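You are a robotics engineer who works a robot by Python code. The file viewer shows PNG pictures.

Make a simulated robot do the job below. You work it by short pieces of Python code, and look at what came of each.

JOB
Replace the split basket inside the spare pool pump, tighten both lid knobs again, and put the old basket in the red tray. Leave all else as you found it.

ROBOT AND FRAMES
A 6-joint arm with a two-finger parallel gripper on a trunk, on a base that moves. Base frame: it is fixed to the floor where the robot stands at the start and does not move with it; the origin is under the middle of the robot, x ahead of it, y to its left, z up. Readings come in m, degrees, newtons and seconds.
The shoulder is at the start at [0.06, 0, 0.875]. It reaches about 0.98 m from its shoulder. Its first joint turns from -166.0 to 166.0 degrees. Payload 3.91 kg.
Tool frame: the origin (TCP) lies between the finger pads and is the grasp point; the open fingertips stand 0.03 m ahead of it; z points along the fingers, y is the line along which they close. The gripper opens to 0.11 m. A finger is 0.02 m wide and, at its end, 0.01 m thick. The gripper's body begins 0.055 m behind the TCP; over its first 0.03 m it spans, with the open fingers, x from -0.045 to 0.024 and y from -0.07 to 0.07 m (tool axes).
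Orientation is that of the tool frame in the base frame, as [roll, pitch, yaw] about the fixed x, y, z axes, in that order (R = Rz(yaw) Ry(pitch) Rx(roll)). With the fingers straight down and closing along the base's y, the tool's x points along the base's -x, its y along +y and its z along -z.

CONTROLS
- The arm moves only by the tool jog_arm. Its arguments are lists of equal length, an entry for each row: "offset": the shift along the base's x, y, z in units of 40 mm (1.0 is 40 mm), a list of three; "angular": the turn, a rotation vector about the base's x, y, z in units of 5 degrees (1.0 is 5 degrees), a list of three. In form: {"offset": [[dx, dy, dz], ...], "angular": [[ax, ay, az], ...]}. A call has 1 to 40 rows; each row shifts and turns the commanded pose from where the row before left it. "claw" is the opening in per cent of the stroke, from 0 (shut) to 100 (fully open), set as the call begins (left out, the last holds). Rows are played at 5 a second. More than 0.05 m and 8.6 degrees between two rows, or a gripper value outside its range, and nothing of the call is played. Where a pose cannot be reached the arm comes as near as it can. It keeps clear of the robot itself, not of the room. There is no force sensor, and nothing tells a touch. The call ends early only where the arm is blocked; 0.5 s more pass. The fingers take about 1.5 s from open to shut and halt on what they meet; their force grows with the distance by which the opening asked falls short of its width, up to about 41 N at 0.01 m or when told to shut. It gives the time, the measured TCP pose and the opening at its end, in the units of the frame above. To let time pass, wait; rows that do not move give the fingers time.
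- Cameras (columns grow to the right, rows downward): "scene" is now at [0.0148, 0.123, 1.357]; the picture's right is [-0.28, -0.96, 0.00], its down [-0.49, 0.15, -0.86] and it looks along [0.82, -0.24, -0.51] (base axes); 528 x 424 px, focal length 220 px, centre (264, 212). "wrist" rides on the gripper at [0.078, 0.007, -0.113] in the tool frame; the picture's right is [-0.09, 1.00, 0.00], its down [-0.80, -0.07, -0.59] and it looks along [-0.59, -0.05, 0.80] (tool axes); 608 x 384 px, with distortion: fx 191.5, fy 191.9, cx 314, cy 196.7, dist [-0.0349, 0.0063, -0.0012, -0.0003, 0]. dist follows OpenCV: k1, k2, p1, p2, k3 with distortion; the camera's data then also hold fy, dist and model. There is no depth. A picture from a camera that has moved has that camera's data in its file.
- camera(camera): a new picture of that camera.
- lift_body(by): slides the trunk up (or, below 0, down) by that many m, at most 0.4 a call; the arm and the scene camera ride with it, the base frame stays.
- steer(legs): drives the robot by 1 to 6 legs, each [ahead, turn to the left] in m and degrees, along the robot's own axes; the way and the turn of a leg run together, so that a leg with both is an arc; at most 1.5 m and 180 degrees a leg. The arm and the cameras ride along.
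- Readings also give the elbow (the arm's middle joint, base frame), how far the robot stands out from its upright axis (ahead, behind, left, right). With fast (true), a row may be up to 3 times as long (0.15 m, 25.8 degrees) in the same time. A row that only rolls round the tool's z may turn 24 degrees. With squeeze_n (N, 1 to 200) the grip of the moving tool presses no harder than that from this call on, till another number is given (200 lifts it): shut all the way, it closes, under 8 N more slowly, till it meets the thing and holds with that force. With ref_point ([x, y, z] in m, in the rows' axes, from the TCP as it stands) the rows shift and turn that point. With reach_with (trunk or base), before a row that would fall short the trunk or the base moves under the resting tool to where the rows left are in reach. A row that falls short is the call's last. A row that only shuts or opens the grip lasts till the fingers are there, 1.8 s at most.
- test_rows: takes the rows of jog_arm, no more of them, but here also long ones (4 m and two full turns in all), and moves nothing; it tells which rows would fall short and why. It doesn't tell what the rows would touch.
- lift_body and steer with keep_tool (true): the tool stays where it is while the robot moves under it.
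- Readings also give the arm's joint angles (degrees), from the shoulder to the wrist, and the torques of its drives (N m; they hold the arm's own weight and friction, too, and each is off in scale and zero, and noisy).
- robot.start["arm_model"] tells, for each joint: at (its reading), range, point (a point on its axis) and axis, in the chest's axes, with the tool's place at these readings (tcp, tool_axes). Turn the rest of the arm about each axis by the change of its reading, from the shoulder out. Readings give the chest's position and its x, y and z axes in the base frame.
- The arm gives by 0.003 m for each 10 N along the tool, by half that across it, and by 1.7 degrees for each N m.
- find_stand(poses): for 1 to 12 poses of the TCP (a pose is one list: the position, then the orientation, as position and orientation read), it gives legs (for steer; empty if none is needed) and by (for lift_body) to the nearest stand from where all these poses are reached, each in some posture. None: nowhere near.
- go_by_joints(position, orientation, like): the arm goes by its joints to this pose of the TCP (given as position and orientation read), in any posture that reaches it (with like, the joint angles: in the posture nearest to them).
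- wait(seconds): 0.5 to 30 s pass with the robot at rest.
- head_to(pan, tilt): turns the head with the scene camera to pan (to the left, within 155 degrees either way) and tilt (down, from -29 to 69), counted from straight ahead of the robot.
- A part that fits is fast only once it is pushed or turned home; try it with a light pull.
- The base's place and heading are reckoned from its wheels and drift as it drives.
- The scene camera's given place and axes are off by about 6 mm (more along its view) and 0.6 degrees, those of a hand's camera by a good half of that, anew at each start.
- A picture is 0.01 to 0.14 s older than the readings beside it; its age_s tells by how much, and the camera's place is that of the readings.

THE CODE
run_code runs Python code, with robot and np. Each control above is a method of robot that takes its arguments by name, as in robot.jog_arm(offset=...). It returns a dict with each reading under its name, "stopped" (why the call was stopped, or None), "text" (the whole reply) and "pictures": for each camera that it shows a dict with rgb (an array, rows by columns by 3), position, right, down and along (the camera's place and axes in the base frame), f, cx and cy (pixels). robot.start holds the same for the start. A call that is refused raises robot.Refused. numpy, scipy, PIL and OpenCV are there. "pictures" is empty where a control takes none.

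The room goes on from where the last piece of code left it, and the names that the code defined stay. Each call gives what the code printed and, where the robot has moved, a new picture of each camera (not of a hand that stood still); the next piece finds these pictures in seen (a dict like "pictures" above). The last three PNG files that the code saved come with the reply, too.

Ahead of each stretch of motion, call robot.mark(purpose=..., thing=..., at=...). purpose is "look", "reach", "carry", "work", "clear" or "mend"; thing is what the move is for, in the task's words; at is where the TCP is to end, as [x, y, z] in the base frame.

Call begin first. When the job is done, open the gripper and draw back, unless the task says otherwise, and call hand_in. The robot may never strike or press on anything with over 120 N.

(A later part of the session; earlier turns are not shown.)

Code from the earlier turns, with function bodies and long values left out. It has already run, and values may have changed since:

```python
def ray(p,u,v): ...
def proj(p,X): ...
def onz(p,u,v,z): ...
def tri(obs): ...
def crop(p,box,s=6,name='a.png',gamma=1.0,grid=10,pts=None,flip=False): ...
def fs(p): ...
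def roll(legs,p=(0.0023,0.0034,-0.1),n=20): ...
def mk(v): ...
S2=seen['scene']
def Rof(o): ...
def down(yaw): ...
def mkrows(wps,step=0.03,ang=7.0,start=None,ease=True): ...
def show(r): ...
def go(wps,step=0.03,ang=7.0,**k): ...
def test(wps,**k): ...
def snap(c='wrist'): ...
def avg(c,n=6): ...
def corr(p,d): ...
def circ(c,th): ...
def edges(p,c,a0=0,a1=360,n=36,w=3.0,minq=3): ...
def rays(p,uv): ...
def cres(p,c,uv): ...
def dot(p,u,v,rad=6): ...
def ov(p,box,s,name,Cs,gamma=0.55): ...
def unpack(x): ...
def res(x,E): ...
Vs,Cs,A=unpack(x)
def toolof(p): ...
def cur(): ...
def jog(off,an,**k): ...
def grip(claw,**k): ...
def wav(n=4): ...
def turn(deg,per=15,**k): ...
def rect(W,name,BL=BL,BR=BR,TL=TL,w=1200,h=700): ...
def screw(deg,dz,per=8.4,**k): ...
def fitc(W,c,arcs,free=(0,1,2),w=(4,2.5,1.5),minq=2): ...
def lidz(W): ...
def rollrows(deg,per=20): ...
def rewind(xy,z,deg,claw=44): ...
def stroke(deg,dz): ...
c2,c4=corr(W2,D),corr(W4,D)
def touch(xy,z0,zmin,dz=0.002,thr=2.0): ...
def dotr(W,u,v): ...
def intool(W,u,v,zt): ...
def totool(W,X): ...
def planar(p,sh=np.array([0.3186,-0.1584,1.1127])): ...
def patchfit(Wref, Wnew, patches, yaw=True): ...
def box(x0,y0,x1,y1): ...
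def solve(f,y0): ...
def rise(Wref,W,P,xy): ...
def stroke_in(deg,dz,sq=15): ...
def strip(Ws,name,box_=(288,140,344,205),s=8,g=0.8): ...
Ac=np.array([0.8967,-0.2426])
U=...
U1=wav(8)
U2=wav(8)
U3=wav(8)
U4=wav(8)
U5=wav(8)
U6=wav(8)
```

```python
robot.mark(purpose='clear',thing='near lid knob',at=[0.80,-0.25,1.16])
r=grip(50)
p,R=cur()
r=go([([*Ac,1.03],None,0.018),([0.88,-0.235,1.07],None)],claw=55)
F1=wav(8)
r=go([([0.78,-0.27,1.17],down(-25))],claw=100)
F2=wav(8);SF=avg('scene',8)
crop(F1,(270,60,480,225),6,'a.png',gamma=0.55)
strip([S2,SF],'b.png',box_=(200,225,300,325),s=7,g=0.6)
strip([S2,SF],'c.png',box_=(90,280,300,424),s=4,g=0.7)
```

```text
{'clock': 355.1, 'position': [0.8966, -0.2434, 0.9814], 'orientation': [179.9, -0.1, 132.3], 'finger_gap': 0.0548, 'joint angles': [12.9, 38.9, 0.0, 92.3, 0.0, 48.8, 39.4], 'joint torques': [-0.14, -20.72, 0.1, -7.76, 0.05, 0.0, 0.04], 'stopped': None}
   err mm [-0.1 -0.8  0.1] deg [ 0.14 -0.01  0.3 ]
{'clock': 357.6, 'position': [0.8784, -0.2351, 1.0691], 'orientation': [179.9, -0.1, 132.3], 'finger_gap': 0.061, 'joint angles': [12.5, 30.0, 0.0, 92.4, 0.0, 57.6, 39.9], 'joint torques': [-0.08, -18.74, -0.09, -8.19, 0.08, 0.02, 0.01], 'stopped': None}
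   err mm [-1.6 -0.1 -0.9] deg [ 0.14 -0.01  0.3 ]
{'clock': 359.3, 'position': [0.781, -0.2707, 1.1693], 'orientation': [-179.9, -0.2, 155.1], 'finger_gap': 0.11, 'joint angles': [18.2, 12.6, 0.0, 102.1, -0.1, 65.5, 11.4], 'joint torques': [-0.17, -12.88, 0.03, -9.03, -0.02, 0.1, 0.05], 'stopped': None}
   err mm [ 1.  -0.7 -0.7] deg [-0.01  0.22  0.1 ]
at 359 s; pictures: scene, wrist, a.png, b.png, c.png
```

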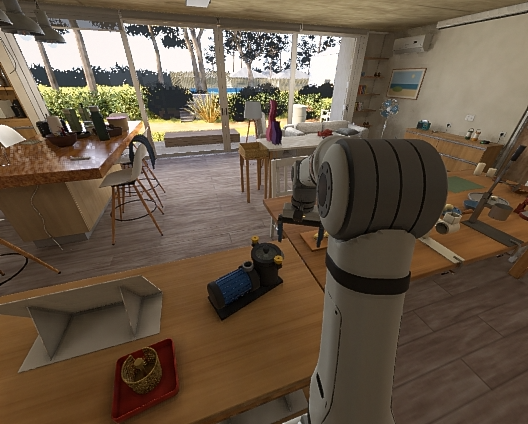

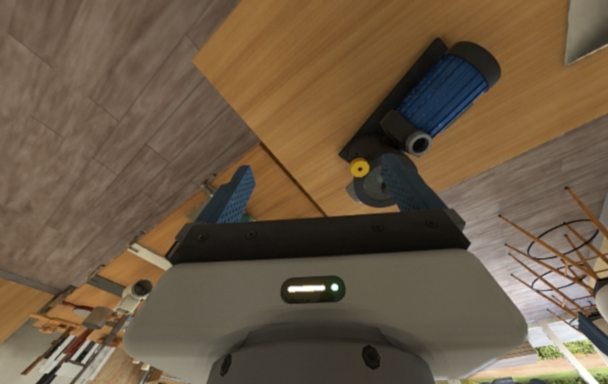

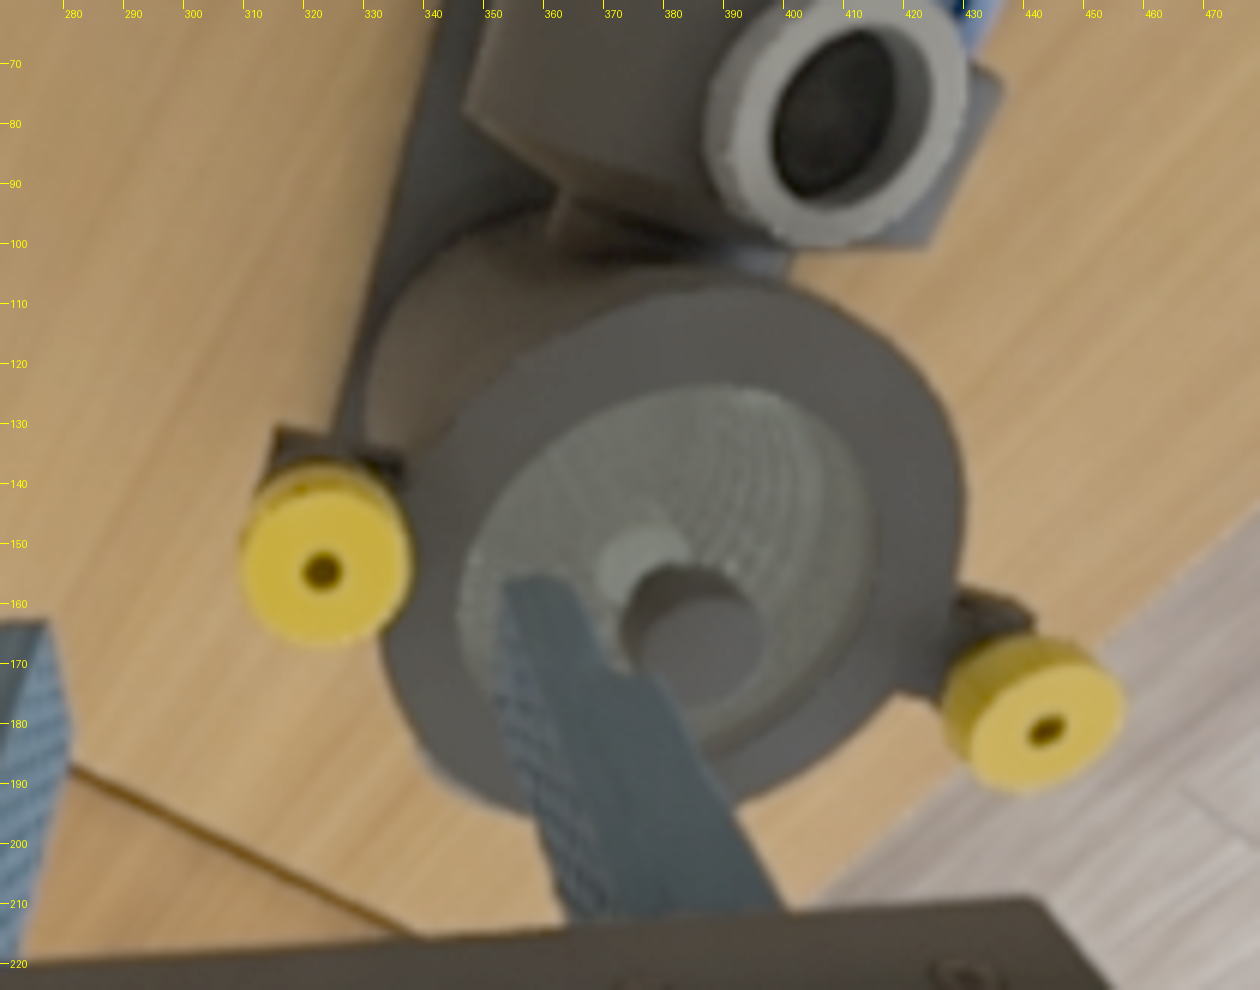

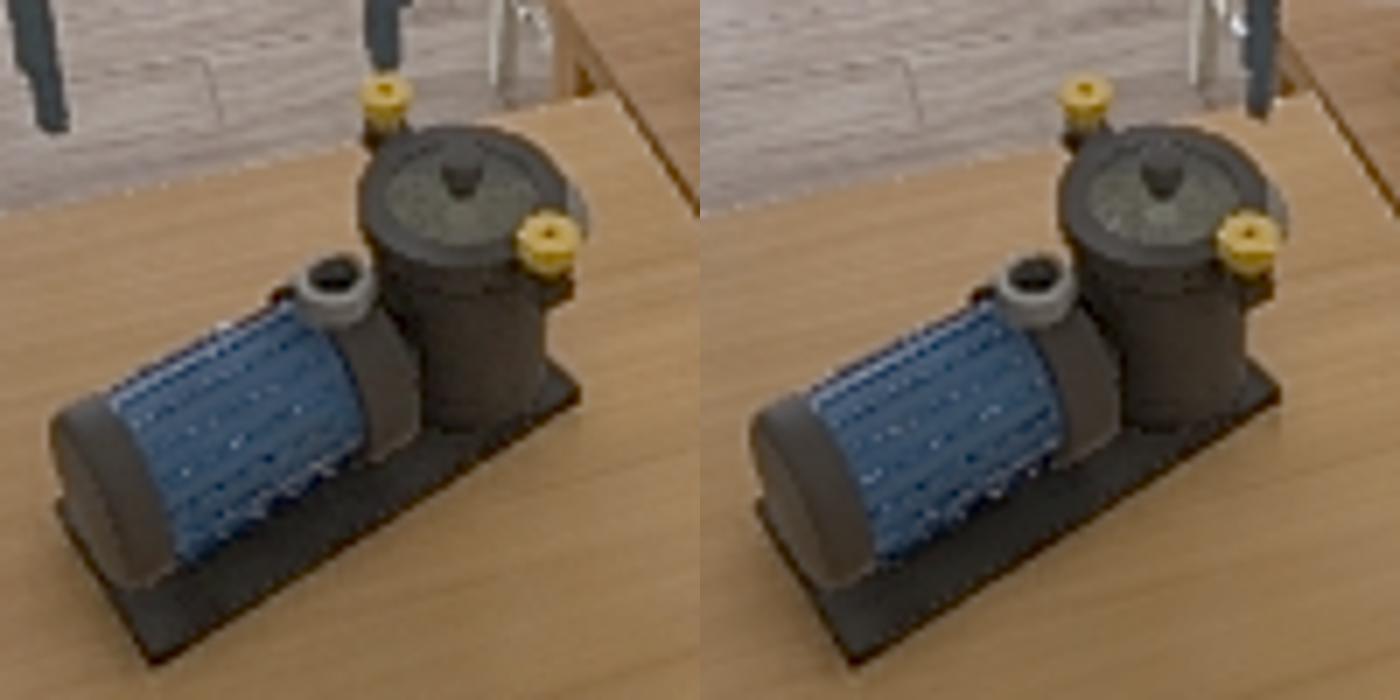

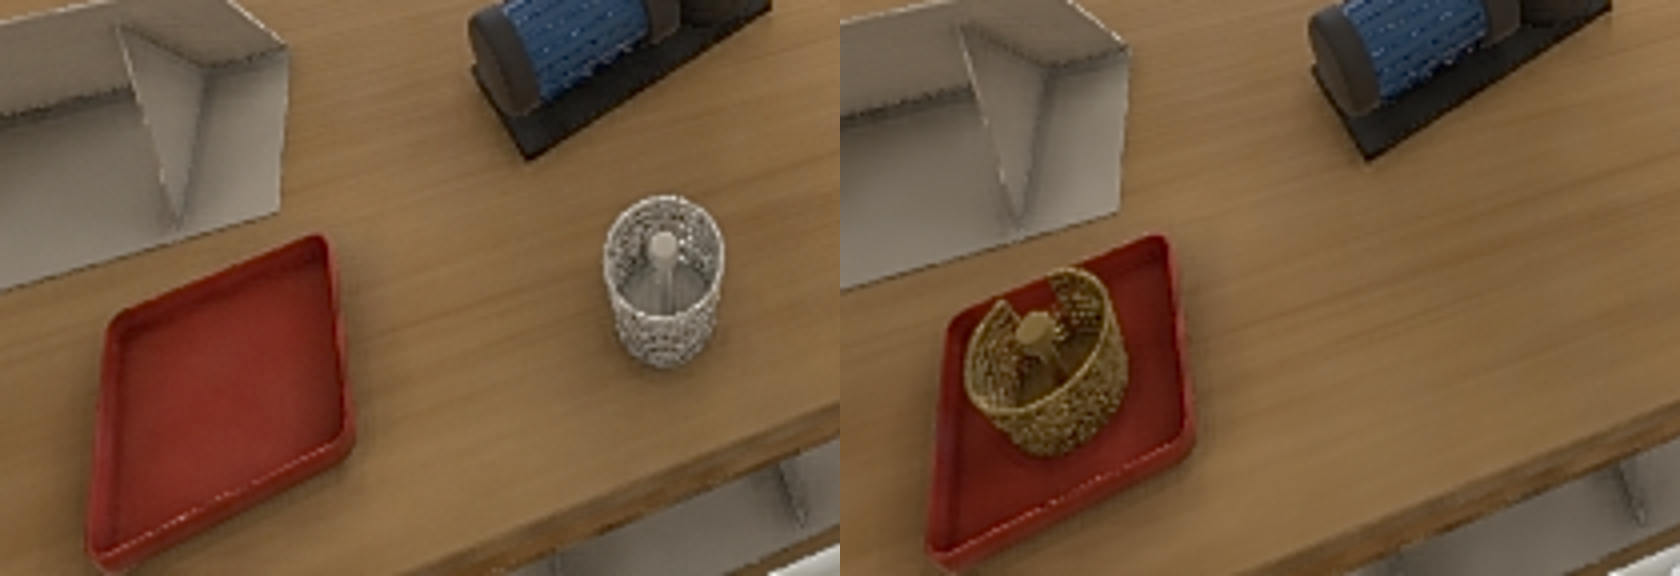

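```python
for nm,W,pp in (('before',c4,[(318,189.5),(468.4,177.2)]),('after',F1,[(323.2,154.7),(444,181)])):
    o_=fitc(W,Cs['outi'],[(0,360)],free=(0,1,2),w=(3,2,1.5))[0]
    Wq=dict(W);Wq['position']=W['position']-(o_[:3]-Cs['outi'][:3])*[1,1,0]
    P=[onz(W,*dot(W,u,v,6),0.9736) for u,v in pp]
    # the knobs are 0.162 apart: their apparent spacing gives the tops' height
    s=0.16194/np.linalg.norm(P[0]-P[1]); zt=W['position'][2]+(0.9736-W['position'][2])*s
    l=fitc(W,Cs['lid'],[(230,300),(45,75)],free=(0,1,2))
    print(nm,'knob tops z',round(zt,4),'lid',l,'outlet',o_,np.round(P,4))
```

```text
before knob tops z 0.9735 lid (array([ 0.9711, -0.2087,  0.9456,  0.0652]), 15, np.float64(0.15)) outlet [ 0.9306 -0.1227  0.9323  0.0153] [[ 0.8963 -0.2417  0.9736]
 [ 1.0434 -0.1743  0.9736]]
after knob tops z 0.9751 lid (array([ 0.9708, -0.2094,  0.9474,  0.0652]), 16, np.float64(0.2)) outlet [ 0.931  -0.123   0.9333  0.0153] [[ 0.8968 -0.2425  0.9736]
 [ 1.0452 -0.1748  0.9736]]
at 359 s; pictures: none, as the robot has not moved
```

Request:
hand_in()

```text
Handed in.
```

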